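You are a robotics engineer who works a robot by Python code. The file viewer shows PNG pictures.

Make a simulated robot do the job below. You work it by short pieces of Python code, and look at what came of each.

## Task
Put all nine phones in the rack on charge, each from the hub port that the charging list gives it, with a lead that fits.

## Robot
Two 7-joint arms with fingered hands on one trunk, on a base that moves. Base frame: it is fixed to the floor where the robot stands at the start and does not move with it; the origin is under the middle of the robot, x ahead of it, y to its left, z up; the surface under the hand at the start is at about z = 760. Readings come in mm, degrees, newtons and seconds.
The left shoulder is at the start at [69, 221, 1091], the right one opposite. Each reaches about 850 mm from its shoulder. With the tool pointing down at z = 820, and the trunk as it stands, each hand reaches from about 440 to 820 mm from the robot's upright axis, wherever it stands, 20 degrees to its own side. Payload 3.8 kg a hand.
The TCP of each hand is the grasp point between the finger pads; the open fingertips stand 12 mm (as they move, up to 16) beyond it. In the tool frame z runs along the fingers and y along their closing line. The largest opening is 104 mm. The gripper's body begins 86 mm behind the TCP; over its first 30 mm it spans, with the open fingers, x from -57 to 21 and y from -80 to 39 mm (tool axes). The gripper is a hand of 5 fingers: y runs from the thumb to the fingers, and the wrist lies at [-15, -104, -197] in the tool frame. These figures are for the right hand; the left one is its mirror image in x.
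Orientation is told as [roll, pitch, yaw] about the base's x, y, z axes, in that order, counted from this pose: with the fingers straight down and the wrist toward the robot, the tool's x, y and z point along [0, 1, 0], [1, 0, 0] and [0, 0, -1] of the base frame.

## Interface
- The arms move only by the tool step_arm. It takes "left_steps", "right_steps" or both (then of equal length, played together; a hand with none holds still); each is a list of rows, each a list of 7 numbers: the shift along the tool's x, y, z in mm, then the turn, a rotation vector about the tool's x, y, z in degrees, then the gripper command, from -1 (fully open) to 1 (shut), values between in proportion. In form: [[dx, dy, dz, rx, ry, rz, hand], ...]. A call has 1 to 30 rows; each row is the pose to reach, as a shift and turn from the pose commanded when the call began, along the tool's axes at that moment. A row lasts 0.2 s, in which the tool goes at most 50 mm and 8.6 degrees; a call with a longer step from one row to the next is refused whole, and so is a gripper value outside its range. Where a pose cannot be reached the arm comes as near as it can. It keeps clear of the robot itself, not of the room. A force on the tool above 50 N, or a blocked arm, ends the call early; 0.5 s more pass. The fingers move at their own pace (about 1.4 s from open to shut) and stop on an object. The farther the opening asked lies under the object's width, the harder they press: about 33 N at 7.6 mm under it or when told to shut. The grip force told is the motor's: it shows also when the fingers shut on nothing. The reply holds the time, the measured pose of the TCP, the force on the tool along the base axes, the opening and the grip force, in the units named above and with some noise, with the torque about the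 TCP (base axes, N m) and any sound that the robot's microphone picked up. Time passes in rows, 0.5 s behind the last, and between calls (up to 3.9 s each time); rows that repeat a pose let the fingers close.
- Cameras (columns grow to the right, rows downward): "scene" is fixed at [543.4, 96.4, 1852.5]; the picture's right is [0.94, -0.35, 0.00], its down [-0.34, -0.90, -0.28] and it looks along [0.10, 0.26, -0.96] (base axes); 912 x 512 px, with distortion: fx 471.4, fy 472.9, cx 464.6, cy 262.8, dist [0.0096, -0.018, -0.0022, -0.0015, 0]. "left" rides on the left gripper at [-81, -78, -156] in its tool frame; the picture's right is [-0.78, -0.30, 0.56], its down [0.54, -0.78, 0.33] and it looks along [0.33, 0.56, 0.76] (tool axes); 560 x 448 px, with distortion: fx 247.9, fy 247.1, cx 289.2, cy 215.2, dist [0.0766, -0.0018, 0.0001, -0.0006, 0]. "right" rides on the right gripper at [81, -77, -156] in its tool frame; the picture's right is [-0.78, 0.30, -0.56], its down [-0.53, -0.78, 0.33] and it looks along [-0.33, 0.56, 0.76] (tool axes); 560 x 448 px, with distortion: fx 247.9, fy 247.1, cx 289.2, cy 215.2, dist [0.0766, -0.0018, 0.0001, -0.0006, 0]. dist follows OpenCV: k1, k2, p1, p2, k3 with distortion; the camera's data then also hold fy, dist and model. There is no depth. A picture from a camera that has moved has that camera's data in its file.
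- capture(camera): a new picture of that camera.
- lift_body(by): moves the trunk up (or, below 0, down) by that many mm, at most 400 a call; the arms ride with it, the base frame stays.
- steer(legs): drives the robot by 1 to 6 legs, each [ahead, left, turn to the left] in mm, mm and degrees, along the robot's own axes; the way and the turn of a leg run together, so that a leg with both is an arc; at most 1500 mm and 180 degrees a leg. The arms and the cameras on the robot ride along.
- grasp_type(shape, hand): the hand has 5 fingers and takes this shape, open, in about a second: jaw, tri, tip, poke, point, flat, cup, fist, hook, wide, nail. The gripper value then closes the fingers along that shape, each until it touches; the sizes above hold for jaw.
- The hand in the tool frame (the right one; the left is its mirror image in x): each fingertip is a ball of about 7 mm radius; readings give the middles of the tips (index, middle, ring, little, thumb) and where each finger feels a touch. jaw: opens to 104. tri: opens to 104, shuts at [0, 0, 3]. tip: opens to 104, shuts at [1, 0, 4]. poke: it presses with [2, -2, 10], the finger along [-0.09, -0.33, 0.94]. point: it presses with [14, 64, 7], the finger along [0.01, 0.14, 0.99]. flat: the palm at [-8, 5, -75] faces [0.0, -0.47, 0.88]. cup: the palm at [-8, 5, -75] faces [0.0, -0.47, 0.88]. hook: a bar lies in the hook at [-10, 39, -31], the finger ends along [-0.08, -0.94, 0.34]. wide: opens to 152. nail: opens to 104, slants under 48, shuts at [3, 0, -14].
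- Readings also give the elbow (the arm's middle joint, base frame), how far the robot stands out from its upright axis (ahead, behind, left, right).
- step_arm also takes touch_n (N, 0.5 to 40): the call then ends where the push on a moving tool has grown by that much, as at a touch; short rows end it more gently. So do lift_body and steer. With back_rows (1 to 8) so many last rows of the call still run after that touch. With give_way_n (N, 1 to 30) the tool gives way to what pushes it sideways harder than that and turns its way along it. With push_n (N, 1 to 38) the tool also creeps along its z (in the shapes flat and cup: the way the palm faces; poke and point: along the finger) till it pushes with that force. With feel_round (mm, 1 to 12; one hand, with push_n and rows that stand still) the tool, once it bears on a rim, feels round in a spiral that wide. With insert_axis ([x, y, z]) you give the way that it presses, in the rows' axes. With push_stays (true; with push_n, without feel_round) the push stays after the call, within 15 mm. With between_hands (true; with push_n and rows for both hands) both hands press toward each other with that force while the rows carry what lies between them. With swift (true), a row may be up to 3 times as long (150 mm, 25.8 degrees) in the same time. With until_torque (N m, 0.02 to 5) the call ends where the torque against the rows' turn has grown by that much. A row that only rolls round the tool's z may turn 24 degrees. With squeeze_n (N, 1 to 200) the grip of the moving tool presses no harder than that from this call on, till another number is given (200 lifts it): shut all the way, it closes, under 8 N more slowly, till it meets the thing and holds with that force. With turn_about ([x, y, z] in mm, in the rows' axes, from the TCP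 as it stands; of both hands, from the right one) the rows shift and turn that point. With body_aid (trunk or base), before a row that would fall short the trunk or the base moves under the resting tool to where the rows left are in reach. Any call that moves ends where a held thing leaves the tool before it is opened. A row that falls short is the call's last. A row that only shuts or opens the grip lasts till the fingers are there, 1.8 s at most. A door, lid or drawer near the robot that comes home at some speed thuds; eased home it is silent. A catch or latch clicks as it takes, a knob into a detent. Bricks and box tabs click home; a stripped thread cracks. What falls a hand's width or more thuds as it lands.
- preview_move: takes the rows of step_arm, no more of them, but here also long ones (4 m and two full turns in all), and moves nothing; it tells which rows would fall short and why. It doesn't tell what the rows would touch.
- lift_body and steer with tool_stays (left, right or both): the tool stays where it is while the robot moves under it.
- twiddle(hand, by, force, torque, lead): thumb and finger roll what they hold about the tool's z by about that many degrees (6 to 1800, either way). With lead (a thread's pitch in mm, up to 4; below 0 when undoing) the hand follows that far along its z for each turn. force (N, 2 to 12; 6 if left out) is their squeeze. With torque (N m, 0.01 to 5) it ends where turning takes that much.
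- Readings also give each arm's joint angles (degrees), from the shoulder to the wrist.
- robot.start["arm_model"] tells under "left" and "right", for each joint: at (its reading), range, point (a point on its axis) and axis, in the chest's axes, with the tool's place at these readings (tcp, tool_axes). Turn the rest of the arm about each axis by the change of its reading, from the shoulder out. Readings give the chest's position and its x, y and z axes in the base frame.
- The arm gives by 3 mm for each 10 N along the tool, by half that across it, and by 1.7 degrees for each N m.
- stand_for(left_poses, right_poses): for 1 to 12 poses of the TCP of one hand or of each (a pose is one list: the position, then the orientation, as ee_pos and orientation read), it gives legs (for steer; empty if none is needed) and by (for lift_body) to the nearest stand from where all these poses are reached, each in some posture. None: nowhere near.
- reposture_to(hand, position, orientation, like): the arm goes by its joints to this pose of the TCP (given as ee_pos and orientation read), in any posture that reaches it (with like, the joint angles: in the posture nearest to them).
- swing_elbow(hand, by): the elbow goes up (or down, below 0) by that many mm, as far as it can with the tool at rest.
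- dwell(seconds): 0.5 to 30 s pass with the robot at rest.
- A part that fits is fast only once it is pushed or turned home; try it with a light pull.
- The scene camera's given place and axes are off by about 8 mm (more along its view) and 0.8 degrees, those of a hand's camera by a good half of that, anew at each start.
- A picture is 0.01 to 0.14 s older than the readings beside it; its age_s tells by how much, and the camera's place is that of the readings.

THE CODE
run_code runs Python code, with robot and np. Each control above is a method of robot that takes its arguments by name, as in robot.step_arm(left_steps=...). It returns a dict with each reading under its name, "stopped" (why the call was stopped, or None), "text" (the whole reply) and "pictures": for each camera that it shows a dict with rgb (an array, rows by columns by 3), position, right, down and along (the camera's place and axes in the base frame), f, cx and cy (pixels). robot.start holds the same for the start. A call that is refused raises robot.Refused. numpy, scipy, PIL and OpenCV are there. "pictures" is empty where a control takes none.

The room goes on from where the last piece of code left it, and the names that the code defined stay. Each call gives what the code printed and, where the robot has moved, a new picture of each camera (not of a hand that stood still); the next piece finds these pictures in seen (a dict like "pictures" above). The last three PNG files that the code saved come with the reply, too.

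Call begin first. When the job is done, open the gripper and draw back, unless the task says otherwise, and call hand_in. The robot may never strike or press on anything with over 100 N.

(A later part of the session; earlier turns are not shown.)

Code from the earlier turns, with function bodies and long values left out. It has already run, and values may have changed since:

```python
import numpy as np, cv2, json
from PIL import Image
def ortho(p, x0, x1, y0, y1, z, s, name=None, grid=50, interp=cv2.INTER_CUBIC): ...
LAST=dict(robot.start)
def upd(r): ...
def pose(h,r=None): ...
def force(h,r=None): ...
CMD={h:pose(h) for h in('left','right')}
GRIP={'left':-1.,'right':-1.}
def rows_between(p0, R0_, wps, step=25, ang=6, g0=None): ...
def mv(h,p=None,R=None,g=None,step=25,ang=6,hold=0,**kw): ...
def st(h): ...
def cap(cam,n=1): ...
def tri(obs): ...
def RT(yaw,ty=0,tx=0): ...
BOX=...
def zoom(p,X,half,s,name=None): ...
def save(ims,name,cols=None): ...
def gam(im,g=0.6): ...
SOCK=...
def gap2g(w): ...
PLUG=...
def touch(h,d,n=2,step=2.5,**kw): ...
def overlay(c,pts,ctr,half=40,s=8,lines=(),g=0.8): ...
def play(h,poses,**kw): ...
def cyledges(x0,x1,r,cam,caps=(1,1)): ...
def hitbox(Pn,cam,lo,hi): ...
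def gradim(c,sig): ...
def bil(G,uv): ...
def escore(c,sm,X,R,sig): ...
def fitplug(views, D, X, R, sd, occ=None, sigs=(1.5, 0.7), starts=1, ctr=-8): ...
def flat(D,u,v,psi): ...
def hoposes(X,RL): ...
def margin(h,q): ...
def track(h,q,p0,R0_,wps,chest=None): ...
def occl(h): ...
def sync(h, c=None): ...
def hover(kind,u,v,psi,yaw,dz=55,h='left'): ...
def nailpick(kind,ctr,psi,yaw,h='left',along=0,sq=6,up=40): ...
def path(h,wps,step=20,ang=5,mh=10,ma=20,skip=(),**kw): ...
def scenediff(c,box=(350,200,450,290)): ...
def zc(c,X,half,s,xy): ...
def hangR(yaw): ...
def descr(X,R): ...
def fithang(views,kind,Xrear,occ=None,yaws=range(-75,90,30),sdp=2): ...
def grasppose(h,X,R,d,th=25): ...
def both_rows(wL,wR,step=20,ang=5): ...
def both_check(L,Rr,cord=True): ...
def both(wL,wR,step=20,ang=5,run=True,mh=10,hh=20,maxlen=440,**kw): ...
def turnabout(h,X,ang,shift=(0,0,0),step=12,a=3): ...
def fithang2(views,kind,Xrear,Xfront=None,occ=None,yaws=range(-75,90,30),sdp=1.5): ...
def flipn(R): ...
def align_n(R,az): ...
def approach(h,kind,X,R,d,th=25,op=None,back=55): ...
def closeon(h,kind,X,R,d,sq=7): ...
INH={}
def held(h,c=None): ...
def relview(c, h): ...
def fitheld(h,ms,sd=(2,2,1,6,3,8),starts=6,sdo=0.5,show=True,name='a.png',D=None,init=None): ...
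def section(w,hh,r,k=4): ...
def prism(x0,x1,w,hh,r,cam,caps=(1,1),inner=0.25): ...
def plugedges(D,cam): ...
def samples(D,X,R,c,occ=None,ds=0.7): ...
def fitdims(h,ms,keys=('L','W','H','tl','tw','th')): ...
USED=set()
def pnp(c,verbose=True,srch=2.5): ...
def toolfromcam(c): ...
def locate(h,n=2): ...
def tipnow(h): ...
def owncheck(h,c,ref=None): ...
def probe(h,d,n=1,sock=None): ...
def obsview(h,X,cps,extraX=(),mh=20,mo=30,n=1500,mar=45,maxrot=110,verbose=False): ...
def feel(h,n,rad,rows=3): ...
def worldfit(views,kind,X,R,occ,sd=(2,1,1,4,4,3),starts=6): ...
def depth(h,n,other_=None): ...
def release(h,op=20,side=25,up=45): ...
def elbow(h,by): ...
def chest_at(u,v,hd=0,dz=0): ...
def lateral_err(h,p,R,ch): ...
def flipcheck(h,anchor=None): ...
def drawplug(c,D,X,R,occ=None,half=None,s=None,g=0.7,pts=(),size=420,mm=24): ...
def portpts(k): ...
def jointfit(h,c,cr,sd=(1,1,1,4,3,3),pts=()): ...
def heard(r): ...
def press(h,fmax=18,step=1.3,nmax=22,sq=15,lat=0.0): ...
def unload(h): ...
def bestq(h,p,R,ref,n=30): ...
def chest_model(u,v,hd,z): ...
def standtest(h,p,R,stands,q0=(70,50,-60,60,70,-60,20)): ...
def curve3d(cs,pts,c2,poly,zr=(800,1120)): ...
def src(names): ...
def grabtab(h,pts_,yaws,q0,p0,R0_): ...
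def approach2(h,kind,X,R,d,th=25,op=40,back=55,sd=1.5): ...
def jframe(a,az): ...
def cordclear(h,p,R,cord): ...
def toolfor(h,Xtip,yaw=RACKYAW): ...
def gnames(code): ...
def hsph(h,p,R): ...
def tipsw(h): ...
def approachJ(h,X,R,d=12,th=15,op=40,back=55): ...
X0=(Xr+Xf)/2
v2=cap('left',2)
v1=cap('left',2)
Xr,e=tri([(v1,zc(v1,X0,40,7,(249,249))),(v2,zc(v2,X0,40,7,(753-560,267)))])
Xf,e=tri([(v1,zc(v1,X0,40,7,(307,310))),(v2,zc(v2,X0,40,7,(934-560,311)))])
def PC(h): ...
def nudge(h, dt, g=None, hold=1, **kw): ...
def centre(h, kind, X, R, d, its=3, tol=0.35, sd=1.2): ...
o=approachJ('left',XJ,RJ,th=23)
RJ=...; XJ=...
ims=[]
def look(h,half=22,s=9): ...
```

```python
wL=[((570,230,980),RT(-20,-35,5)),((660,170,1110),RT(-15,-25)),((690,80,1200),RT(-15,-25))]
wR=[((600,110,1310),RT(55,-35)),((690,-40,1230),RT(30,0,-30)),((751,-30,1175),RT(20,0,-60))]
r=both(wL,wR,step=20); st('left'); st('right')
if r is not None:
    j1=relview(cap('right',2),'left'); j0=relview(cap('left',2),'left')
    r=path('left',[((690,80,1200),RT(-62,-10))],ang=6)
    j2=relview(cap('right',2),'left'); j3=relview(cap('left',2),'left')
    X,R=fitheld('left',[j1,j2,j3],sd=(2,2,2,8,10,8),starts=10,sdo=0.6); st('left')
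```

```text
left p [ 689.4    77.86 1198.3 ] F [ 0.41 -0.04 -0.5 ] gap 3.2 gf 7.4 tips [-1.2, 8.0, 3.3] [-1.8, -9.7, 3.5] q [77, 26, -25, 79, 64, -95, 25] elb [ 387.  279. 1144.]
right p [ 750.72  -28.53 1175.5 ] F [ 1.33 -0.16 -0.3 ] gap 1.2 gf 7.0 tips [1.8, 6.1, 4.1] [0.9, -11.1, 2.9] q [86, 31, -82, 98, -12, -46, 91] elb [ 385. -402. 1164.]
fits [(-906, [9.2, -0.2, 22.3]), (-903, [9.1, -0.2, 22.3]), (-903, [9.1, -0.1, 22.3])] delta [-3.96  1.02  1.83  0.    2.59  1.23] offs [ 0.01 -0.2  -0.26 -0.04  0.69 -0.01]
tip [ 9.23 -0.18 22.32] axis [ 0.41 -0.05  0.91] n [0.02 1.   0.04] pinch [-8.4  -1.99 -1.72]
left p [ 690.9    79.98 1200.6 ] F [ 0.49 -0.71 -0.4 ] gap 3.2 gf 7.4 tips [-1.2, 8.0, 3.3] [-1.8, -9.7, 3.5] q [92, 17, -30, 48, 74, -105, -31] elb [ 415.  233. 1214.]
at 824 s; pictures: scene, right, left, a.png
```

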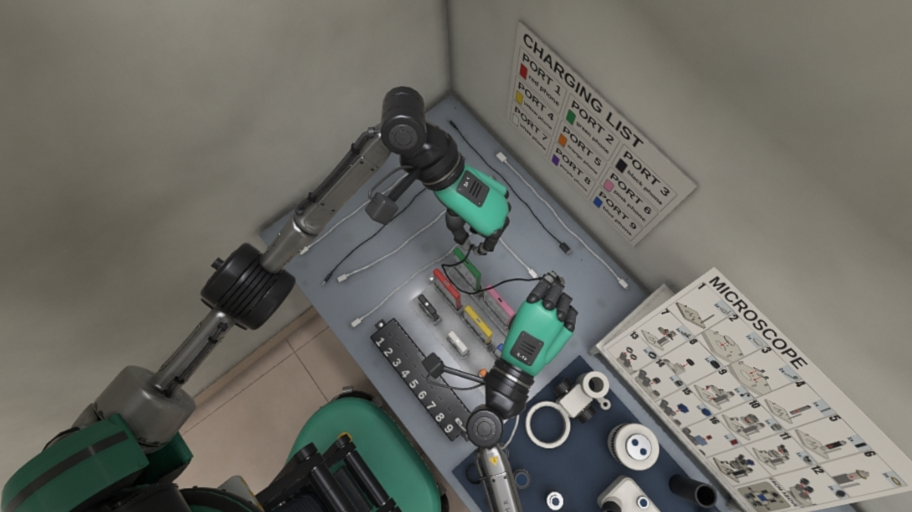

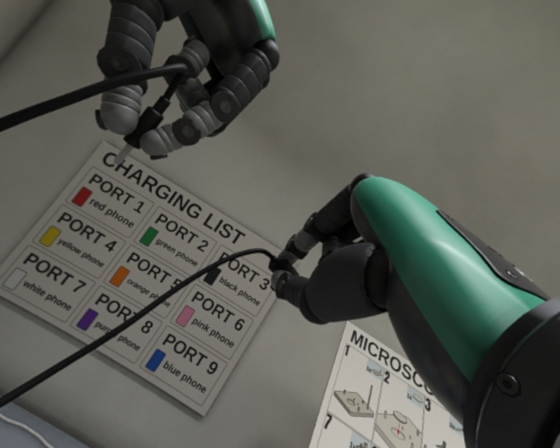

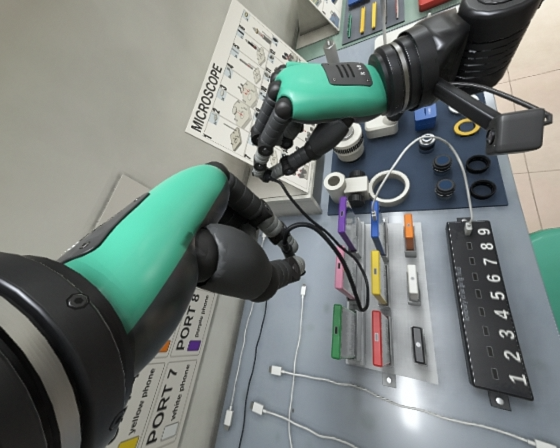

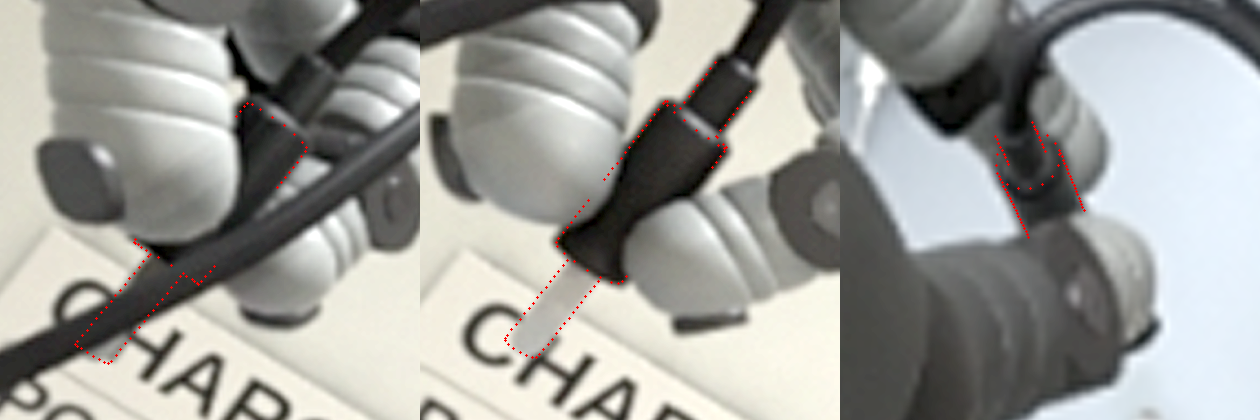

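```python
S=SOCK['orange']; YJ=18
p,R=toolfor('left',S+[0,0,6],YJ)
wL=[((660,40,1150),RT(-20,-20)),(p+[0,10,110],R),(p+[0,0,30],R)]
wR=[((650,-160,1200),RT(20,10,-25)),((550,-260,1200),RT(15,15)),((530,-250,1160),RT(15,15))]
r=both(wL,wR,step=20)
if r is not None:
    r=mv('left',p,R,step=8,hold=1)
    c=locate('left',3); st('left'); print('tip-sock',tipnow('left')-S)
    j4=relview(c,'left'); X,Rin,_=INH['left']; ctr=X-Rin[:,0]*20
    save([overlay(m,[X-Rin[:,0]*20.8,X-Rin[:,0]*28.3],ctr,18,12,g=0.5) for m in(j0,j3,j4)],'a.png')
```

```text
pnp ['red', 'pink'] [-0.13  0.31  0.02  0.    0.01  0.03] rms 0.04
left p [606.69 -76.6  916.1 ] F [-0.31  0.32  0.7 ] gap 3.2 gf 7.2 tips [-1.2, 8.0, 3.3] [-1.8, -9.7, 3.5] q [42, 21, -53, 109, 9, -82, 85] elb [309. 246. 985.]
tip-sock [-0.19 -0.14  5.8 ]
at 830 s; pictures: scene, right, left, a.png
```

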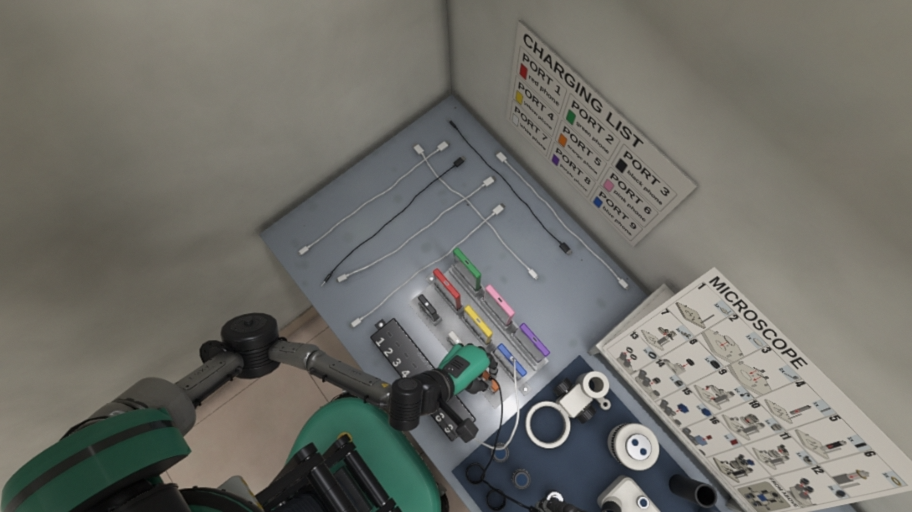

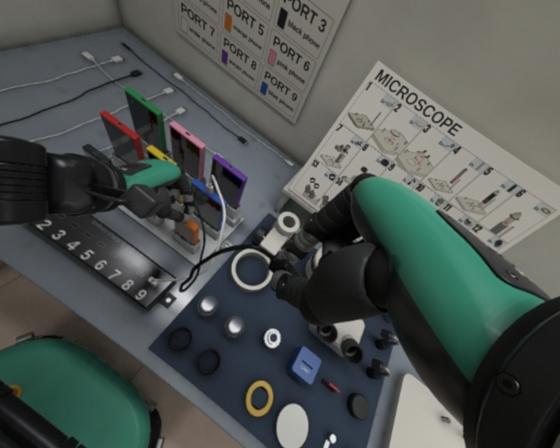

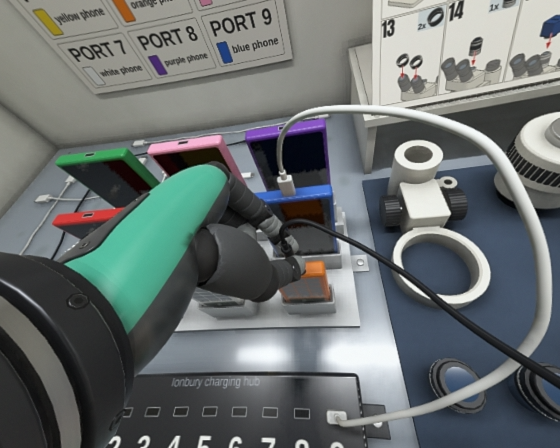

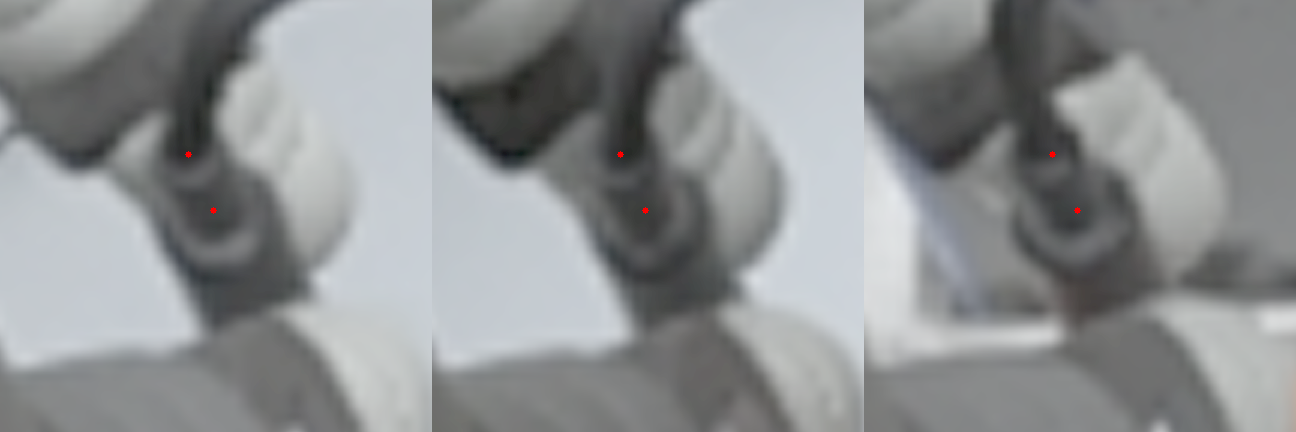

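```python
def down(h,S,n=3,dist=14):
    z0=tipnow(h)[2]-S[2]; p0=CMD[h][0].copy(); m0_=pose(h)[0].copy()
    r=touch(h,[0,0,-dist],n,1.0); c=locate(h); print('stopped' if r['stopped'] else 'no touch','tip-sock',tipnow(h)-S,'F',force(h),heard(r)); return c
c=down('left',S); st('left')
```

```text
pnp ['red', 'pink'] [-0.14  0.29  0.01  0.    0.01  0.01] rms 0.02
stopped tip-sock [ 0.26  0.48 -4.59] F [-0.13 -0.38  1.3 ] []
left p [606.37 -75.42 905.  ] F [-0.13 -0.38  1.3 ] gap 5.2 gf 7.1 tips [-0.9, 7.1, 4.4] [-1.8, -9.7, 3.5] q [40, 21, -54, 109, 8, -81, 85] elb [305. 250. 980.]
at 833 s; pictures: scene, left
```

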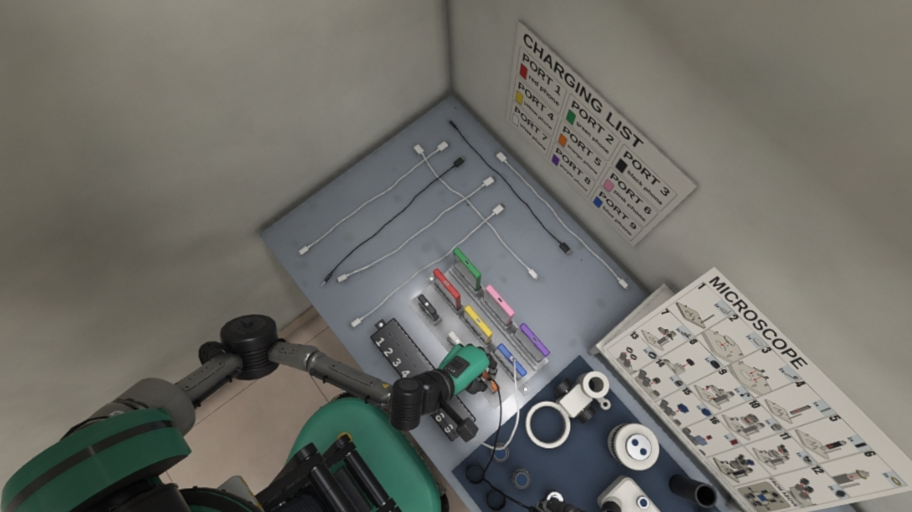

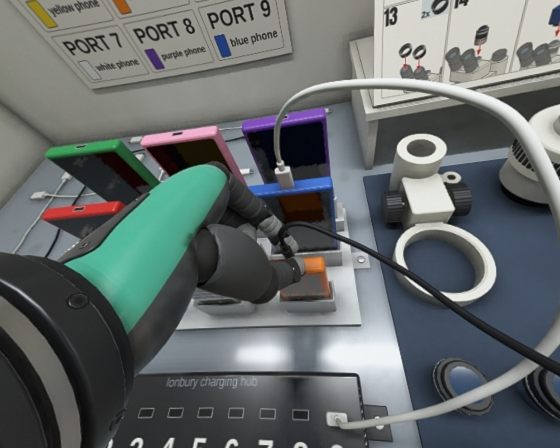

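```python
j5=relview(cap('left',3),'left')
snap=press('left',fmax=12,sq=9,nmax=14)
c=locate('left',3); print('tip-sock',tipnow('left')-S); j6=relview(c,'left'); st('left')
save([overlay(m,[X-Rin[:,0]*20.8,X-Rin[:,0]*28.3],ctr,18,12,g=0.5) for m in(j4,j5,j6)],'a.png')
```

```text
[(905.9, 2.5), (904.9, 4.4), (904.6, 3.8), (903.0, 2.8), (903.2, 4.4), (900.6, 5.5), (900.7, 5.3), (900.6, 6.9), (900.1, 8.6), (898.0, 9.4), (896.5, 7.0), (896.5, 9.4), (896.2, 10.2), (896.0, 12.4)] F [ 0.64 -2.67 12.4 ] tips [-1.5, 4.8, 3.1] [-1.7, -7.5, 1.9] None
pnp: too few ['red']
tip-sock [ -0.09  -2.83 -14.52]
left p [606.17 -78.64 896.  ] F [ 0.64 -2.67 12.4 ] gap 3.2 gf 8.9 tips [-1.5, 4.8, 3.1] [-1.7, -7.5, 1.9] q [39, 21, -54, 108, 7, -78, 85] elb [298. 249. 980.]
at 842 s; pictures: scene, left, a.png
```

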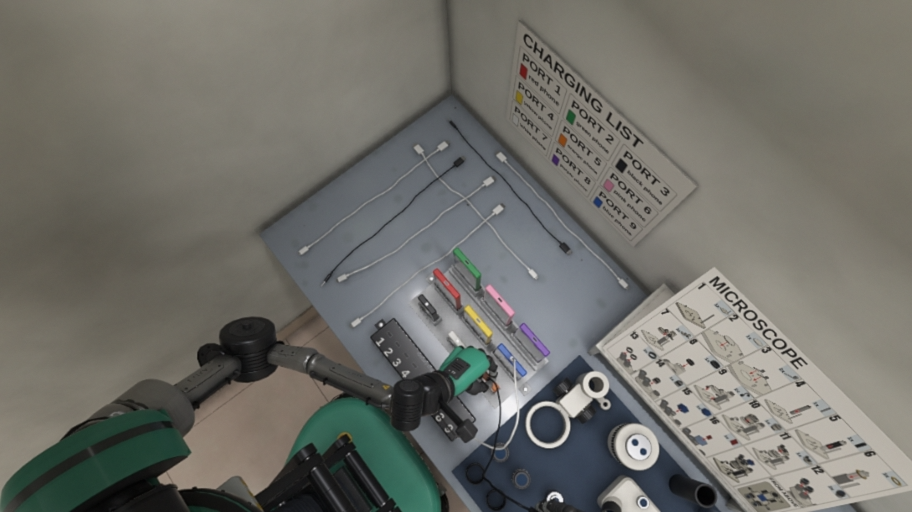

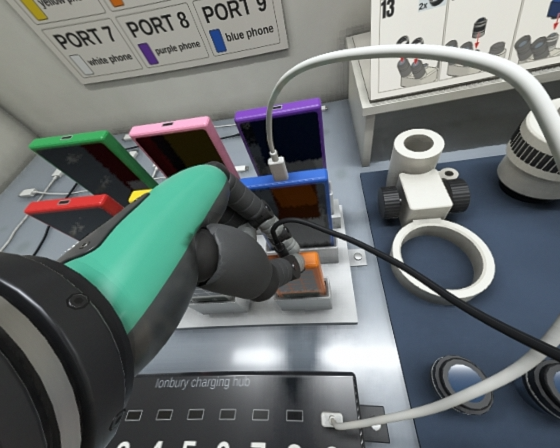

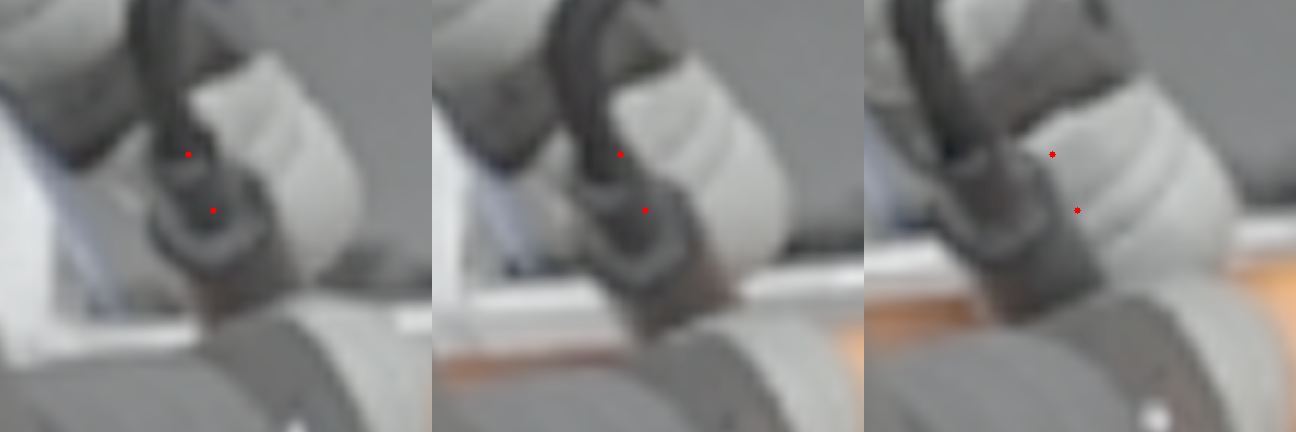

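```python
unload('left'); mv('left',g=gap2g(26),hold=3)
p,R=CMD['left']; mv('left',p+[0,2,8],step=3,hold=1)
c=locate('left',3); cr=cap('right',3); oc=occl('left')
best=[]
for z in(0,2,4,6,8):
    X1,R1,x,s_=fitplug([c],PLUG['J'],S+[0,0,z],hangR(0),[1,0.3,0.3,0,2,2],oc,(1.2,0.7),starts=2); best.append((s_,X1,R1)); print(z,round(s_,2),X1-S,R1[:,0])
best.sort(key=lambda a:-a[0]); _,X1,R1=best[0]
save([drawplug(c,PLUG['J'],X1,R1,oc,pts=[S]),overlay(c,[S],S+[0,0,10],20,10.5,g=0.6),overlay(cr,[S],S+[0,0,10],15,14,g=0.6)],'a.png')
```

```text
F [ 0.22 -2.95  1.1 ]
pnp ['red', 'pink'] [-0.63 -0.14 -0.56  0.04 -0.01  0.02] rms 0.03
0 0.93 [ 0.12 -0.27  1.85] [-0.02 -0.03 -1.  ]
2 1.03 [-0.03 -0.34  3.07] [-0.02 -0.04 -1.  ]
4 1.04 [-0.18 -0.32  4.05] [-0.02 -0.03 -1.  ]
6 1.03 [-0.59 -0.41  5.7 ] [-0.06 -0.04 -1.  ]
8 1.02 [-0.76 -0.46  6.83] [-0.07 -0.03 -1.  ]
at 846 s; pictures: scene, left, a.png
```

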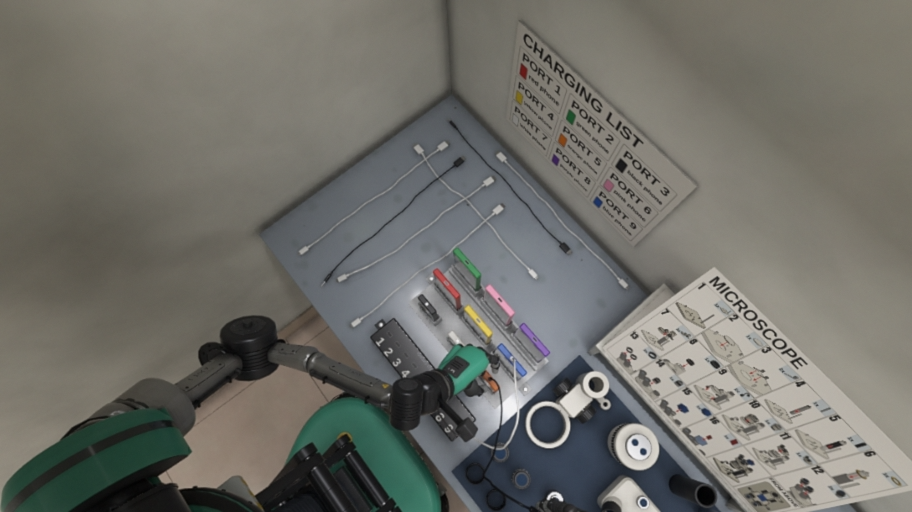

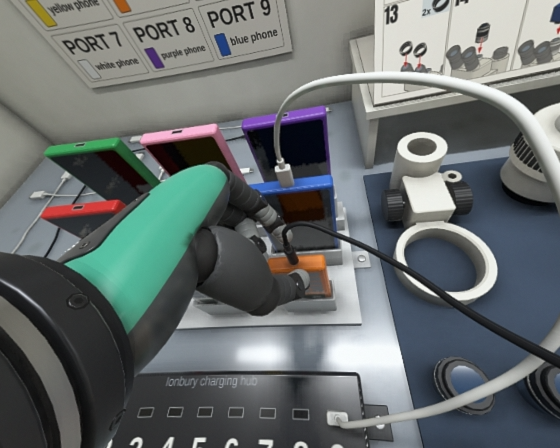

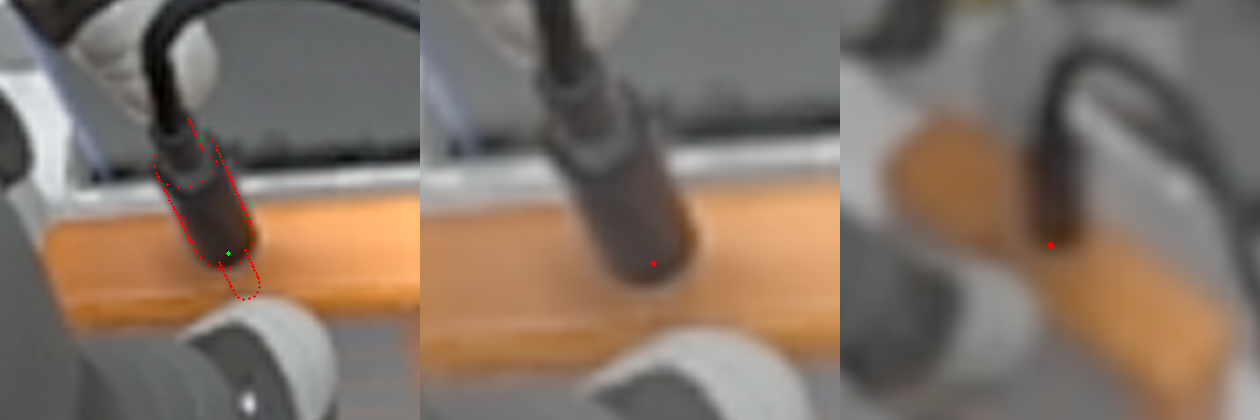

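```python
def centre(h,kind,X,R,d,its=4,tol=0.35,sd=1.2,bias=0.0):
    D=PLUG[kind]; p,Rt=CMD[h]; Xt,Rin=Rt.T@(X-p),Rt.T@R; ims=[]
    for i in range(its):
        m=relview(cap(h,3),h)
        Xt,Rin,x,s_=fitplug([m],D,Xt,Rin,[0.2,sd,sd*0.6,0 if kind=='J' else 3,0 if kind=='J' else 1,0 if kind=='J' else 1.5],m['occ'],(1.5,0.7),starts=3); sd=0.7
        off=(PC(h)-Xt)@Rin-[-d,bias,0]; print('off',off.round(2),'score',round(s_,2)); ims.append(drawplug(m,D,Xt,Rin,m['occ'],pts=[PC(h)+[0,8,0],PC(h)+[0,-8,0]],mm=18))
        if abs(off[1])<tol and abs(off[0])<1 and abs(off[2])<1.2: break
        if i<its-1: dt=-Rin@off*[0.85,1,1]; nudge(h,dt,hold=2); Xt=Xt-dt
    INH[h]=(Xt,Rin,kind); return ims
XJ=S+[0,0,4]; RJ=hangR(YJ); pg,Rg=grasppose('left',XJ,RJ,13,24); mv('left',pg,Rg,step=3,hold=1); c=locate('left')
ims=centre('left','J',XJ,RJ,13,bias=0.7,sd=0.6)
nudge('left',[0,0,0],g=1,hold=6,squeeze_n=8); ims.append(look('left')); print(force('left'))
save(ims,'a.png')
```

```text
pnp ['red', 'pink'] [-0.76  0.24 -0.33  0.03  0.    0.05] rms 0.04
off [-0.21 -1.54  0.4 ] score 0.97
off [-0.1  -0.29  0.2 ] score 0.99
2.5 8.0 [-1.9, 5.6, 3.7] [0.1, -11.9, 3.4] [[-1.2, 2.3, 4.2], None, None, None, [-1.3, -7.1, 3.0]] shift [-0.01  0.19  0.8 ]
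[-0.24  0.51  0.6 ]
at 850 s; pictures: scene, left, a.png
```

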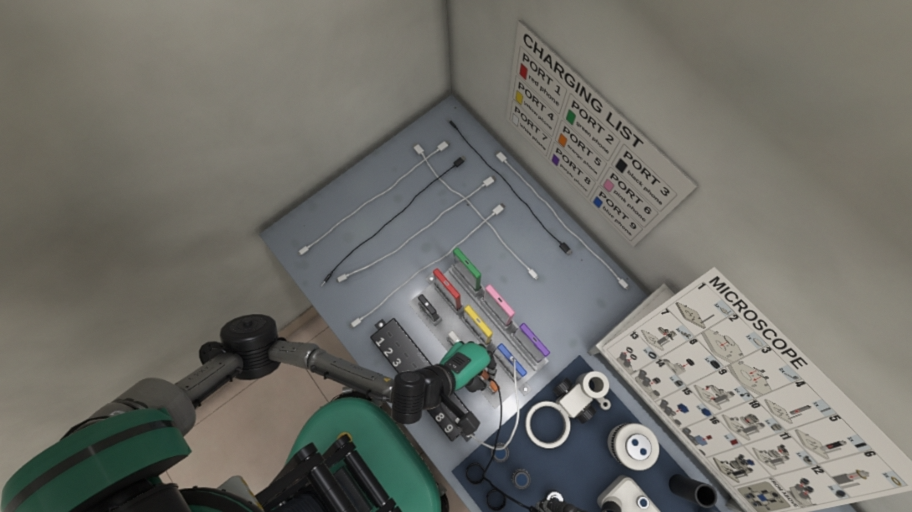

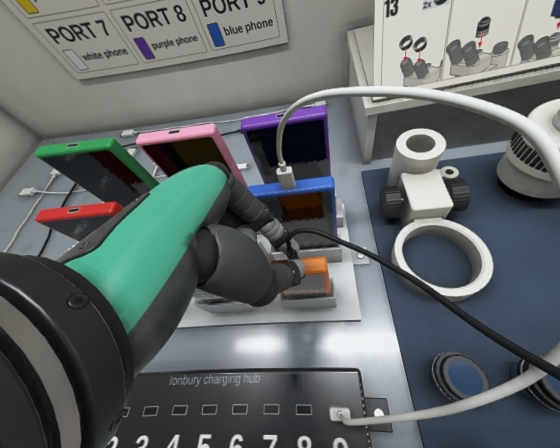

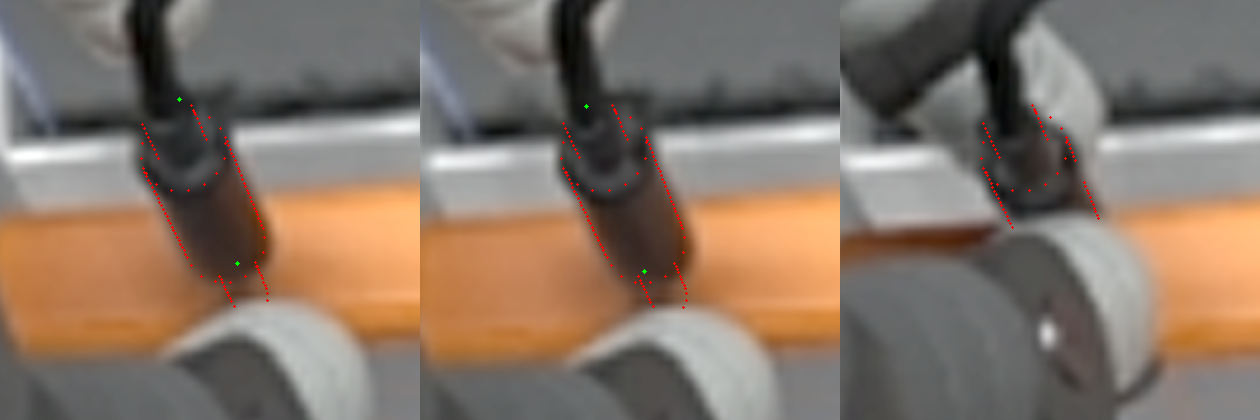

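```python
snap=press('left',fmax=15,sq=12,nmax=12,step=1.6)
c=locate('left',3); print('tip-sock',tipnow('left')-S); st('left')
save([look('left')],'a.png')
```

```text
[(905.9, 4.0), (905.8, 6.4), (906.1, 6.7), (904.5, 8.3), (903.7, 10.1), (899.8, 7.7, 'heard: snap'), (900.6, 10.3)] F [ 1.28  2.09 10.3 ] tips [-1.6, 5.9, 4.7] [-2.1, -11.7, 2.9] None
pnp ['red', 'pink'] [-0.13  0.08 -0.42  0.01 -0.02  0.02] rms 0.03
tip-sock [ -0.49   0.82 -15.37]
left p [606.63 -72.32 900.6 ] F [ 1.28  2.09 10.3 ] gap 1.2 gf 11.8 tips [-1.6, 5.9, 4.7] [-2.1, -11.7, 2.9] q [40, 21, -52, 108, 10, -80, 83] elb [302. 247. 981.]
1.2 11.8 [-1.6, 5.9, 4.7] [-2.1, -11.7, 2.9] [[-1.7, 1.9, 5.4], None, None, None, [-3.0, -5.9, 3.2]] shift [-0.   -1.91  0.47]
at 855 s; pictures: scene, left, a.png
```

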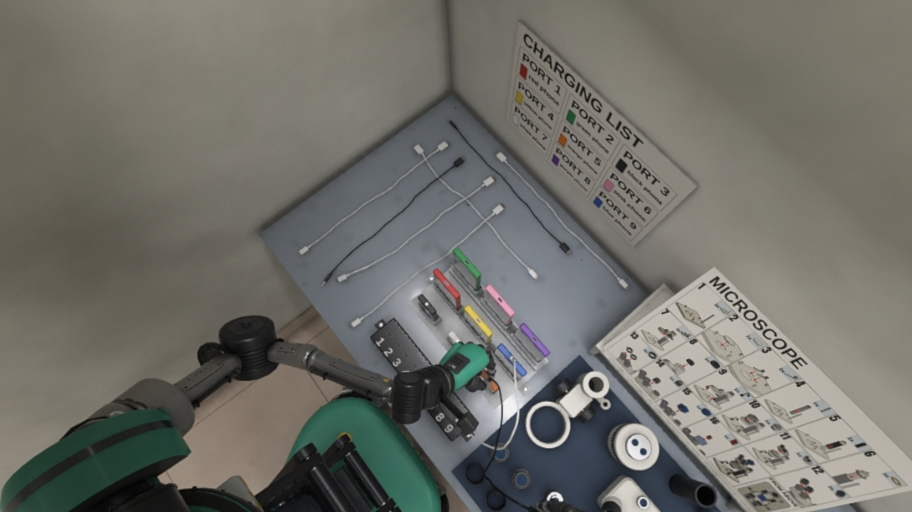

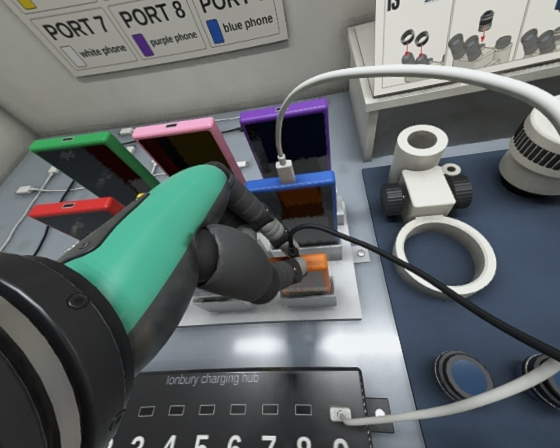

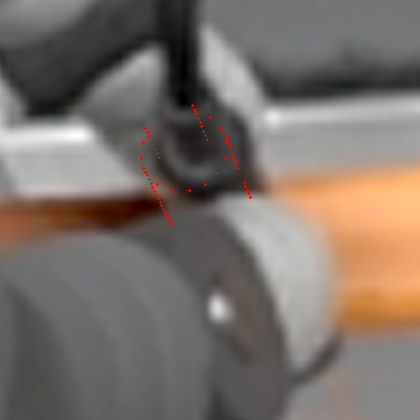

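```python
unload('left'); mv('left',g=gap2g(26),hold=3)
p,R=CMD['left']; mv('left',p+[0,2,10],step=3,hold=1)
c=locate('left',3); oc=occl('left')
X1,R1,x,s_=fitplug([c],PLUG['J'],S+[0,0,1],hangR(0),[2,0.3,0.3,0,2,2],oc,(1.2,0.7),starts=3); print(round(s_,2),X1-S,R1[:,0])
i1=overlay(c,[S],S+[0,0,10],20,10.5,g=0.6)
p,R=CMD['left']; r=play('left',rows_between(p,R,[(p+[-5,35,40],R,GRIP['left'])],6,5),touch_n=4); print(r['stopped'])
USED.add('orange')
r=path('left',[((590,60,1020),RT(0,-20)),((600,300,1030),RT(-20,-10))],step=25); st('left')
save([i1],'a.png')
```

```text
F [0.61 0.21 1.3 ]
pnp ['red', 'pink', 'purple'] [ 0.05 -0.07  0.36 -0.01  0.    0.01] rms 0.03
1.07 [-0.31 -0.37  0.52] [-0.04 -0.   -1.  ]
None
left p [ 601.37  299.83 1030.7 ] F [-0.38 -0.18  0.1 ] gap 25.5 gf 0.2 tips [-0.9, 20.0, 4.1] [-0.1, -20.9, 2.6] q [34, 66, -11, 99, 83, -76, -2] elb [ 217.  430. 1106.]
at 865 s; pictures: scene, left, a.png
```

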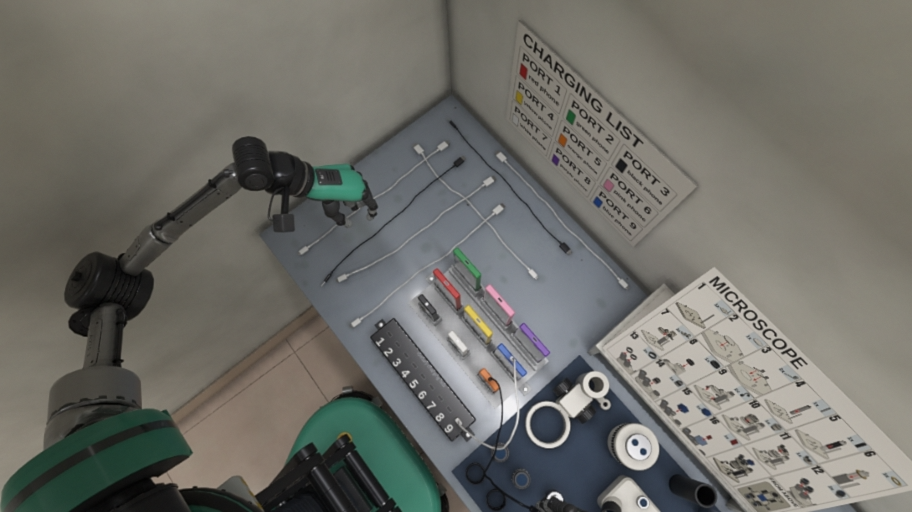

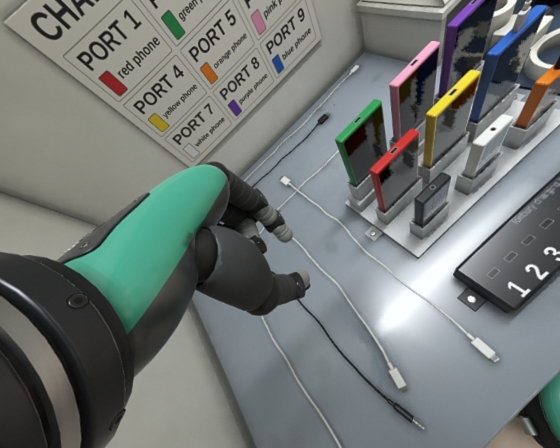

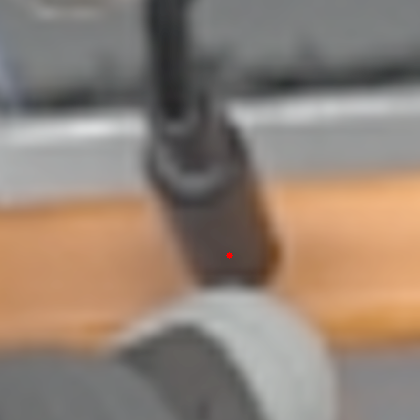

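```python
BOX['porange']=([600,-84,880],[615,-68,950])
r=path('right',[((520,-110,1190),RT(12,20)),((505,80,1100),RT(5,25)),((503,185,900),RT(0,25))],step=20); st('right')
m=relview(cap('right',3),'right'); X,Rin,k_=INH['right']
X1,R1,x,s_=fitplug([m],PLUG['B'],X,Rin,[1,1.5,1,3,3,8],m['occ'],(2,1.2,0.7),starts=5,ctr=-13); print(x,s_,X1,R1[:,0]); INH['right']=(X1,R1,'B')
c=cap('right',2); ortho(c,440,570,120,230,796,6,'b.png',grid=10)
save([drawplug(m,PLUG['B'],X1,R1,m['occ'])],'a.png')
```

```text
right p [504.92 183.54 899.1 ] F [-0.55 -0.34  0.1 ] gap 1.9 gf 7.0 tips [1.3, 6.9, 5.6] [-0.3, -10.8, 2.4] q [86, -3, -104, 92, 36, -66, 120] elb [ 410. -233. 1149.]
[ 0.   -0.66  0.03 -0.07  0.39 -0.94] 1.5725703752441424 [-10.13  -1.85   8.13] [-0.86  0.07  0.51]
at 873 s; pictures: scene, right, b.png, a.png
```

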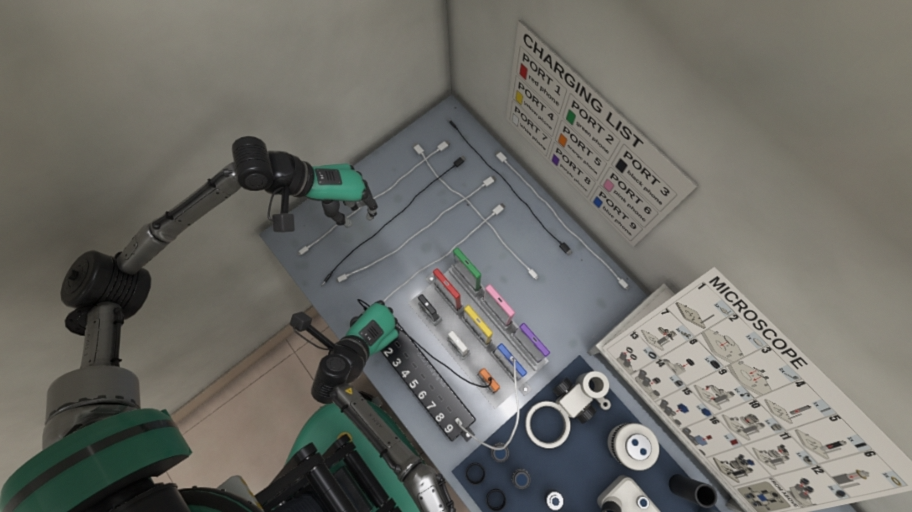

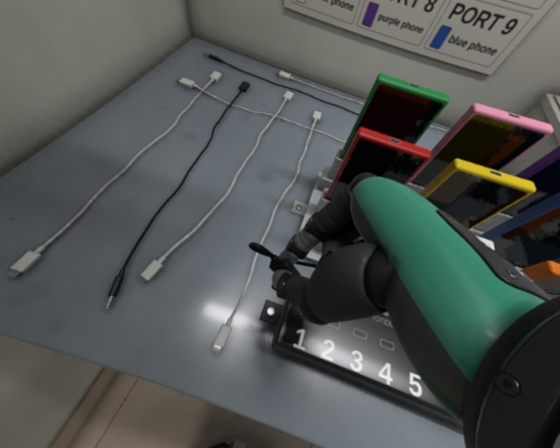

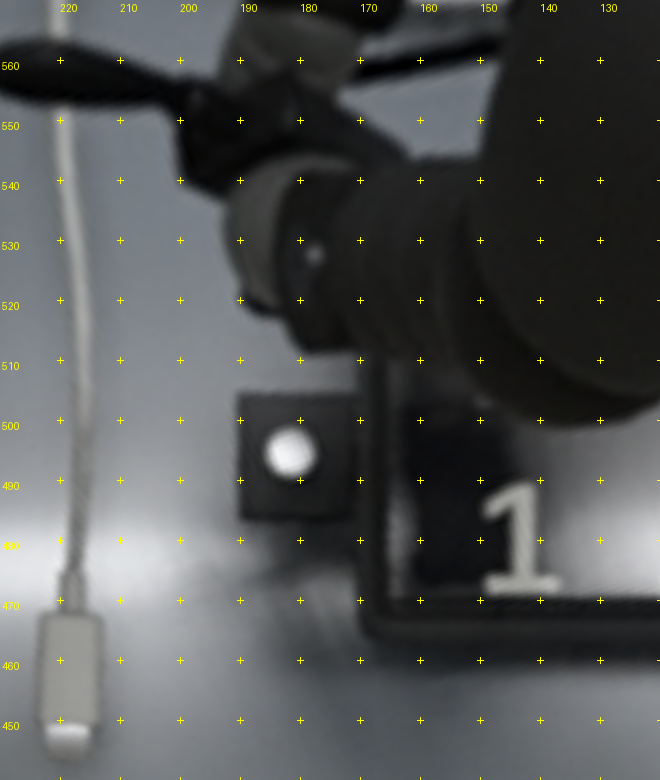

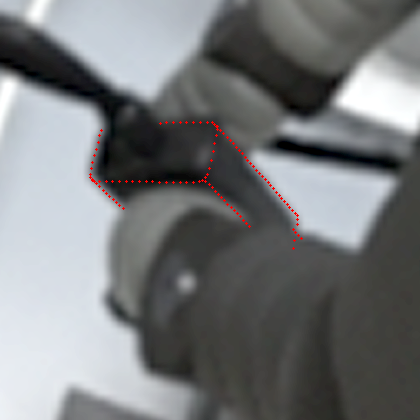

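```python
r=path('left',[((590,330,930),RT(-30,0,-45))],step=20,ang=6); cl=cap('left',2); st('left')
Image.fromarray(gam(cl['rgb'],0.8)).resize((1120,896),Image.BICUBIC).save('b.png')
cs=cap('scene',3); save([gam(zoom(cs,[540,60,900],100,4),0.8)],'a.png')
```

```text
left p [590.45 331.04 929.4 ] F [-0.4   0.36 -0.8 ] gap 25.5 gf 0.1 tips [-0.9, 20.0, 4.1] [-0.1, -20.9, 2.6] q [-7, 34, 26, 98, 108, -49, -71] elb [106. 340. 967.]
at 875 s; pictures: scene, left, b.png, a.png
```

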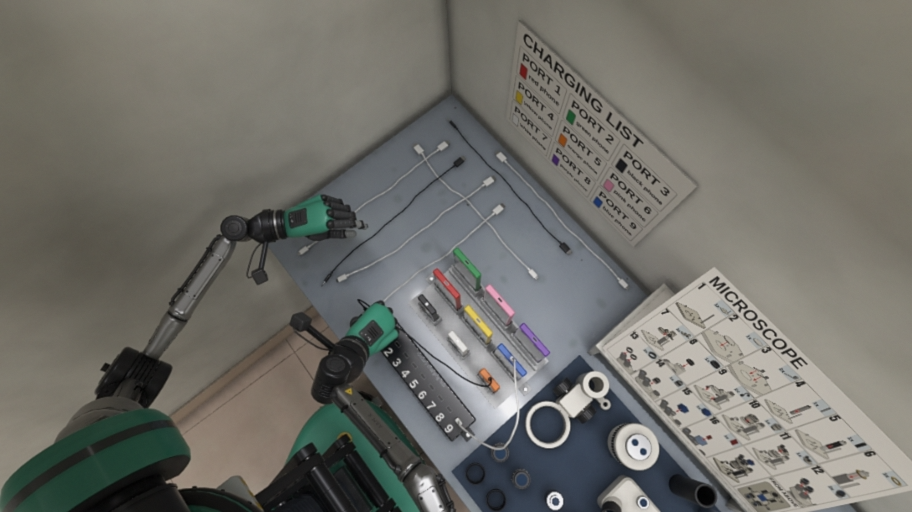

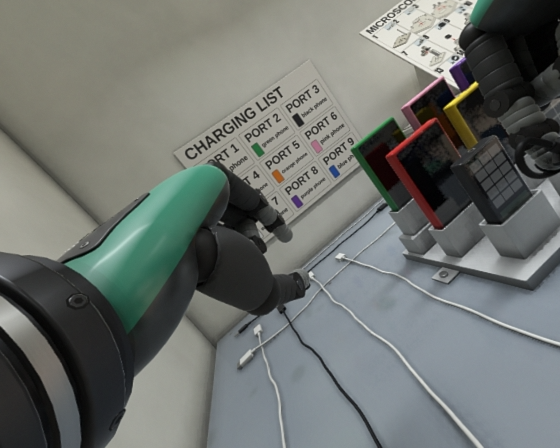

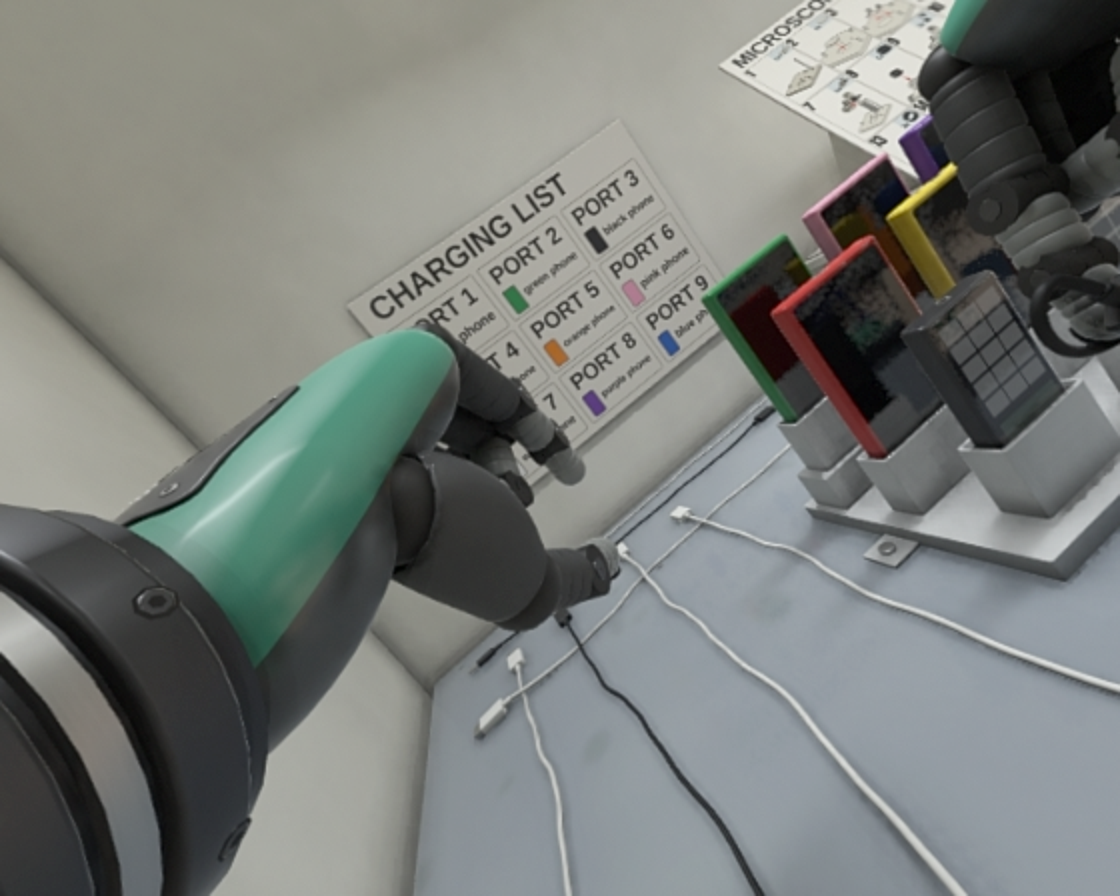

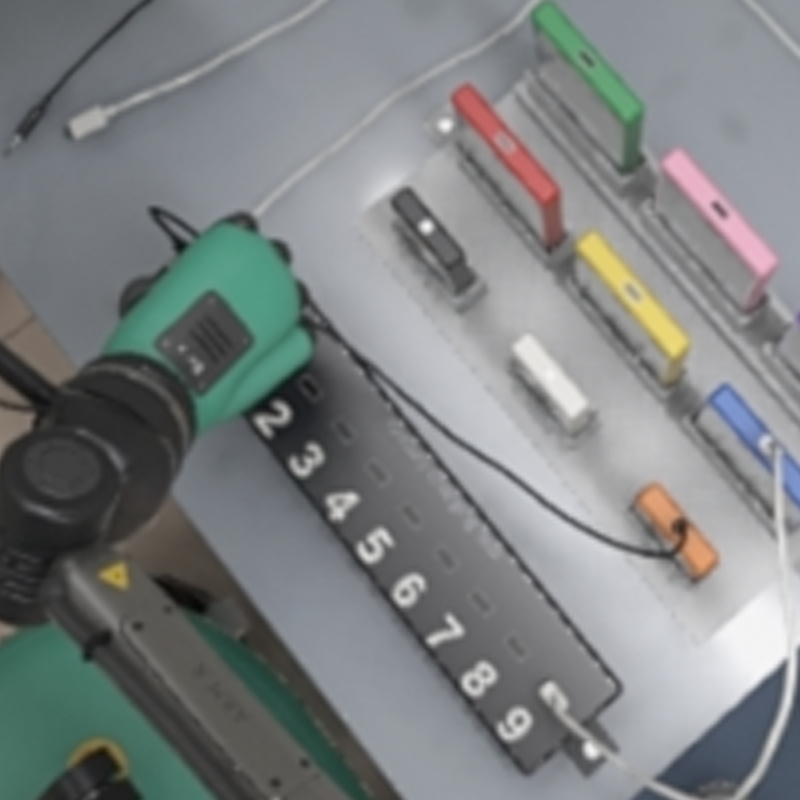

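```python
R=RT(0,24); pc=np.array([1,-2,3.6])
r=path('right',[(np.array([465,196,850])-R@pc,R),(np.array([484,193,815])-R@pc,R)],step=12,mh=3)
c=locate('right'); mv('right',np.array([484,191,804])-R@pc,R,step=4,hold=1); st('right')
r=touch('right',[0,-17,0],3,1.2); print(r['stopped'] is not None); st('right'); p,Rt=pose('right'); print('pinch',p+Rt@pc)
m=relview(cap('right',3),'right'); save([gam(zoom(m,np.array([0,0,0.]),30,8),0.55)],'a.png')
```

```text
pnp: too few ['black']
right p [487.61 190.05 806.6 ] F [-0.61 -0.52 -0.7 ] gap 1.9 gf 7.0 tips [1.3, 6.9, 5.6] [-0.3, -10.8, 2.4] q [58, -4, -93, 83, 12, -67, 107] elb [ 353. -228. 1022.]
True
right p [487.45 175.98 806.6 ] F [0.19 1.42 0.4 ] gap 1.9 gf 7.2 tips [1.3, 6.9, 5.6] [1.5, -10.9, 3.4] q [58, -1, -93, 86, 12, -68, 107] elb [ 356. -245. 1022.]
pinch [485.47 178.36 803.71]
at 883 s; pictures: scene, right, a.png
```

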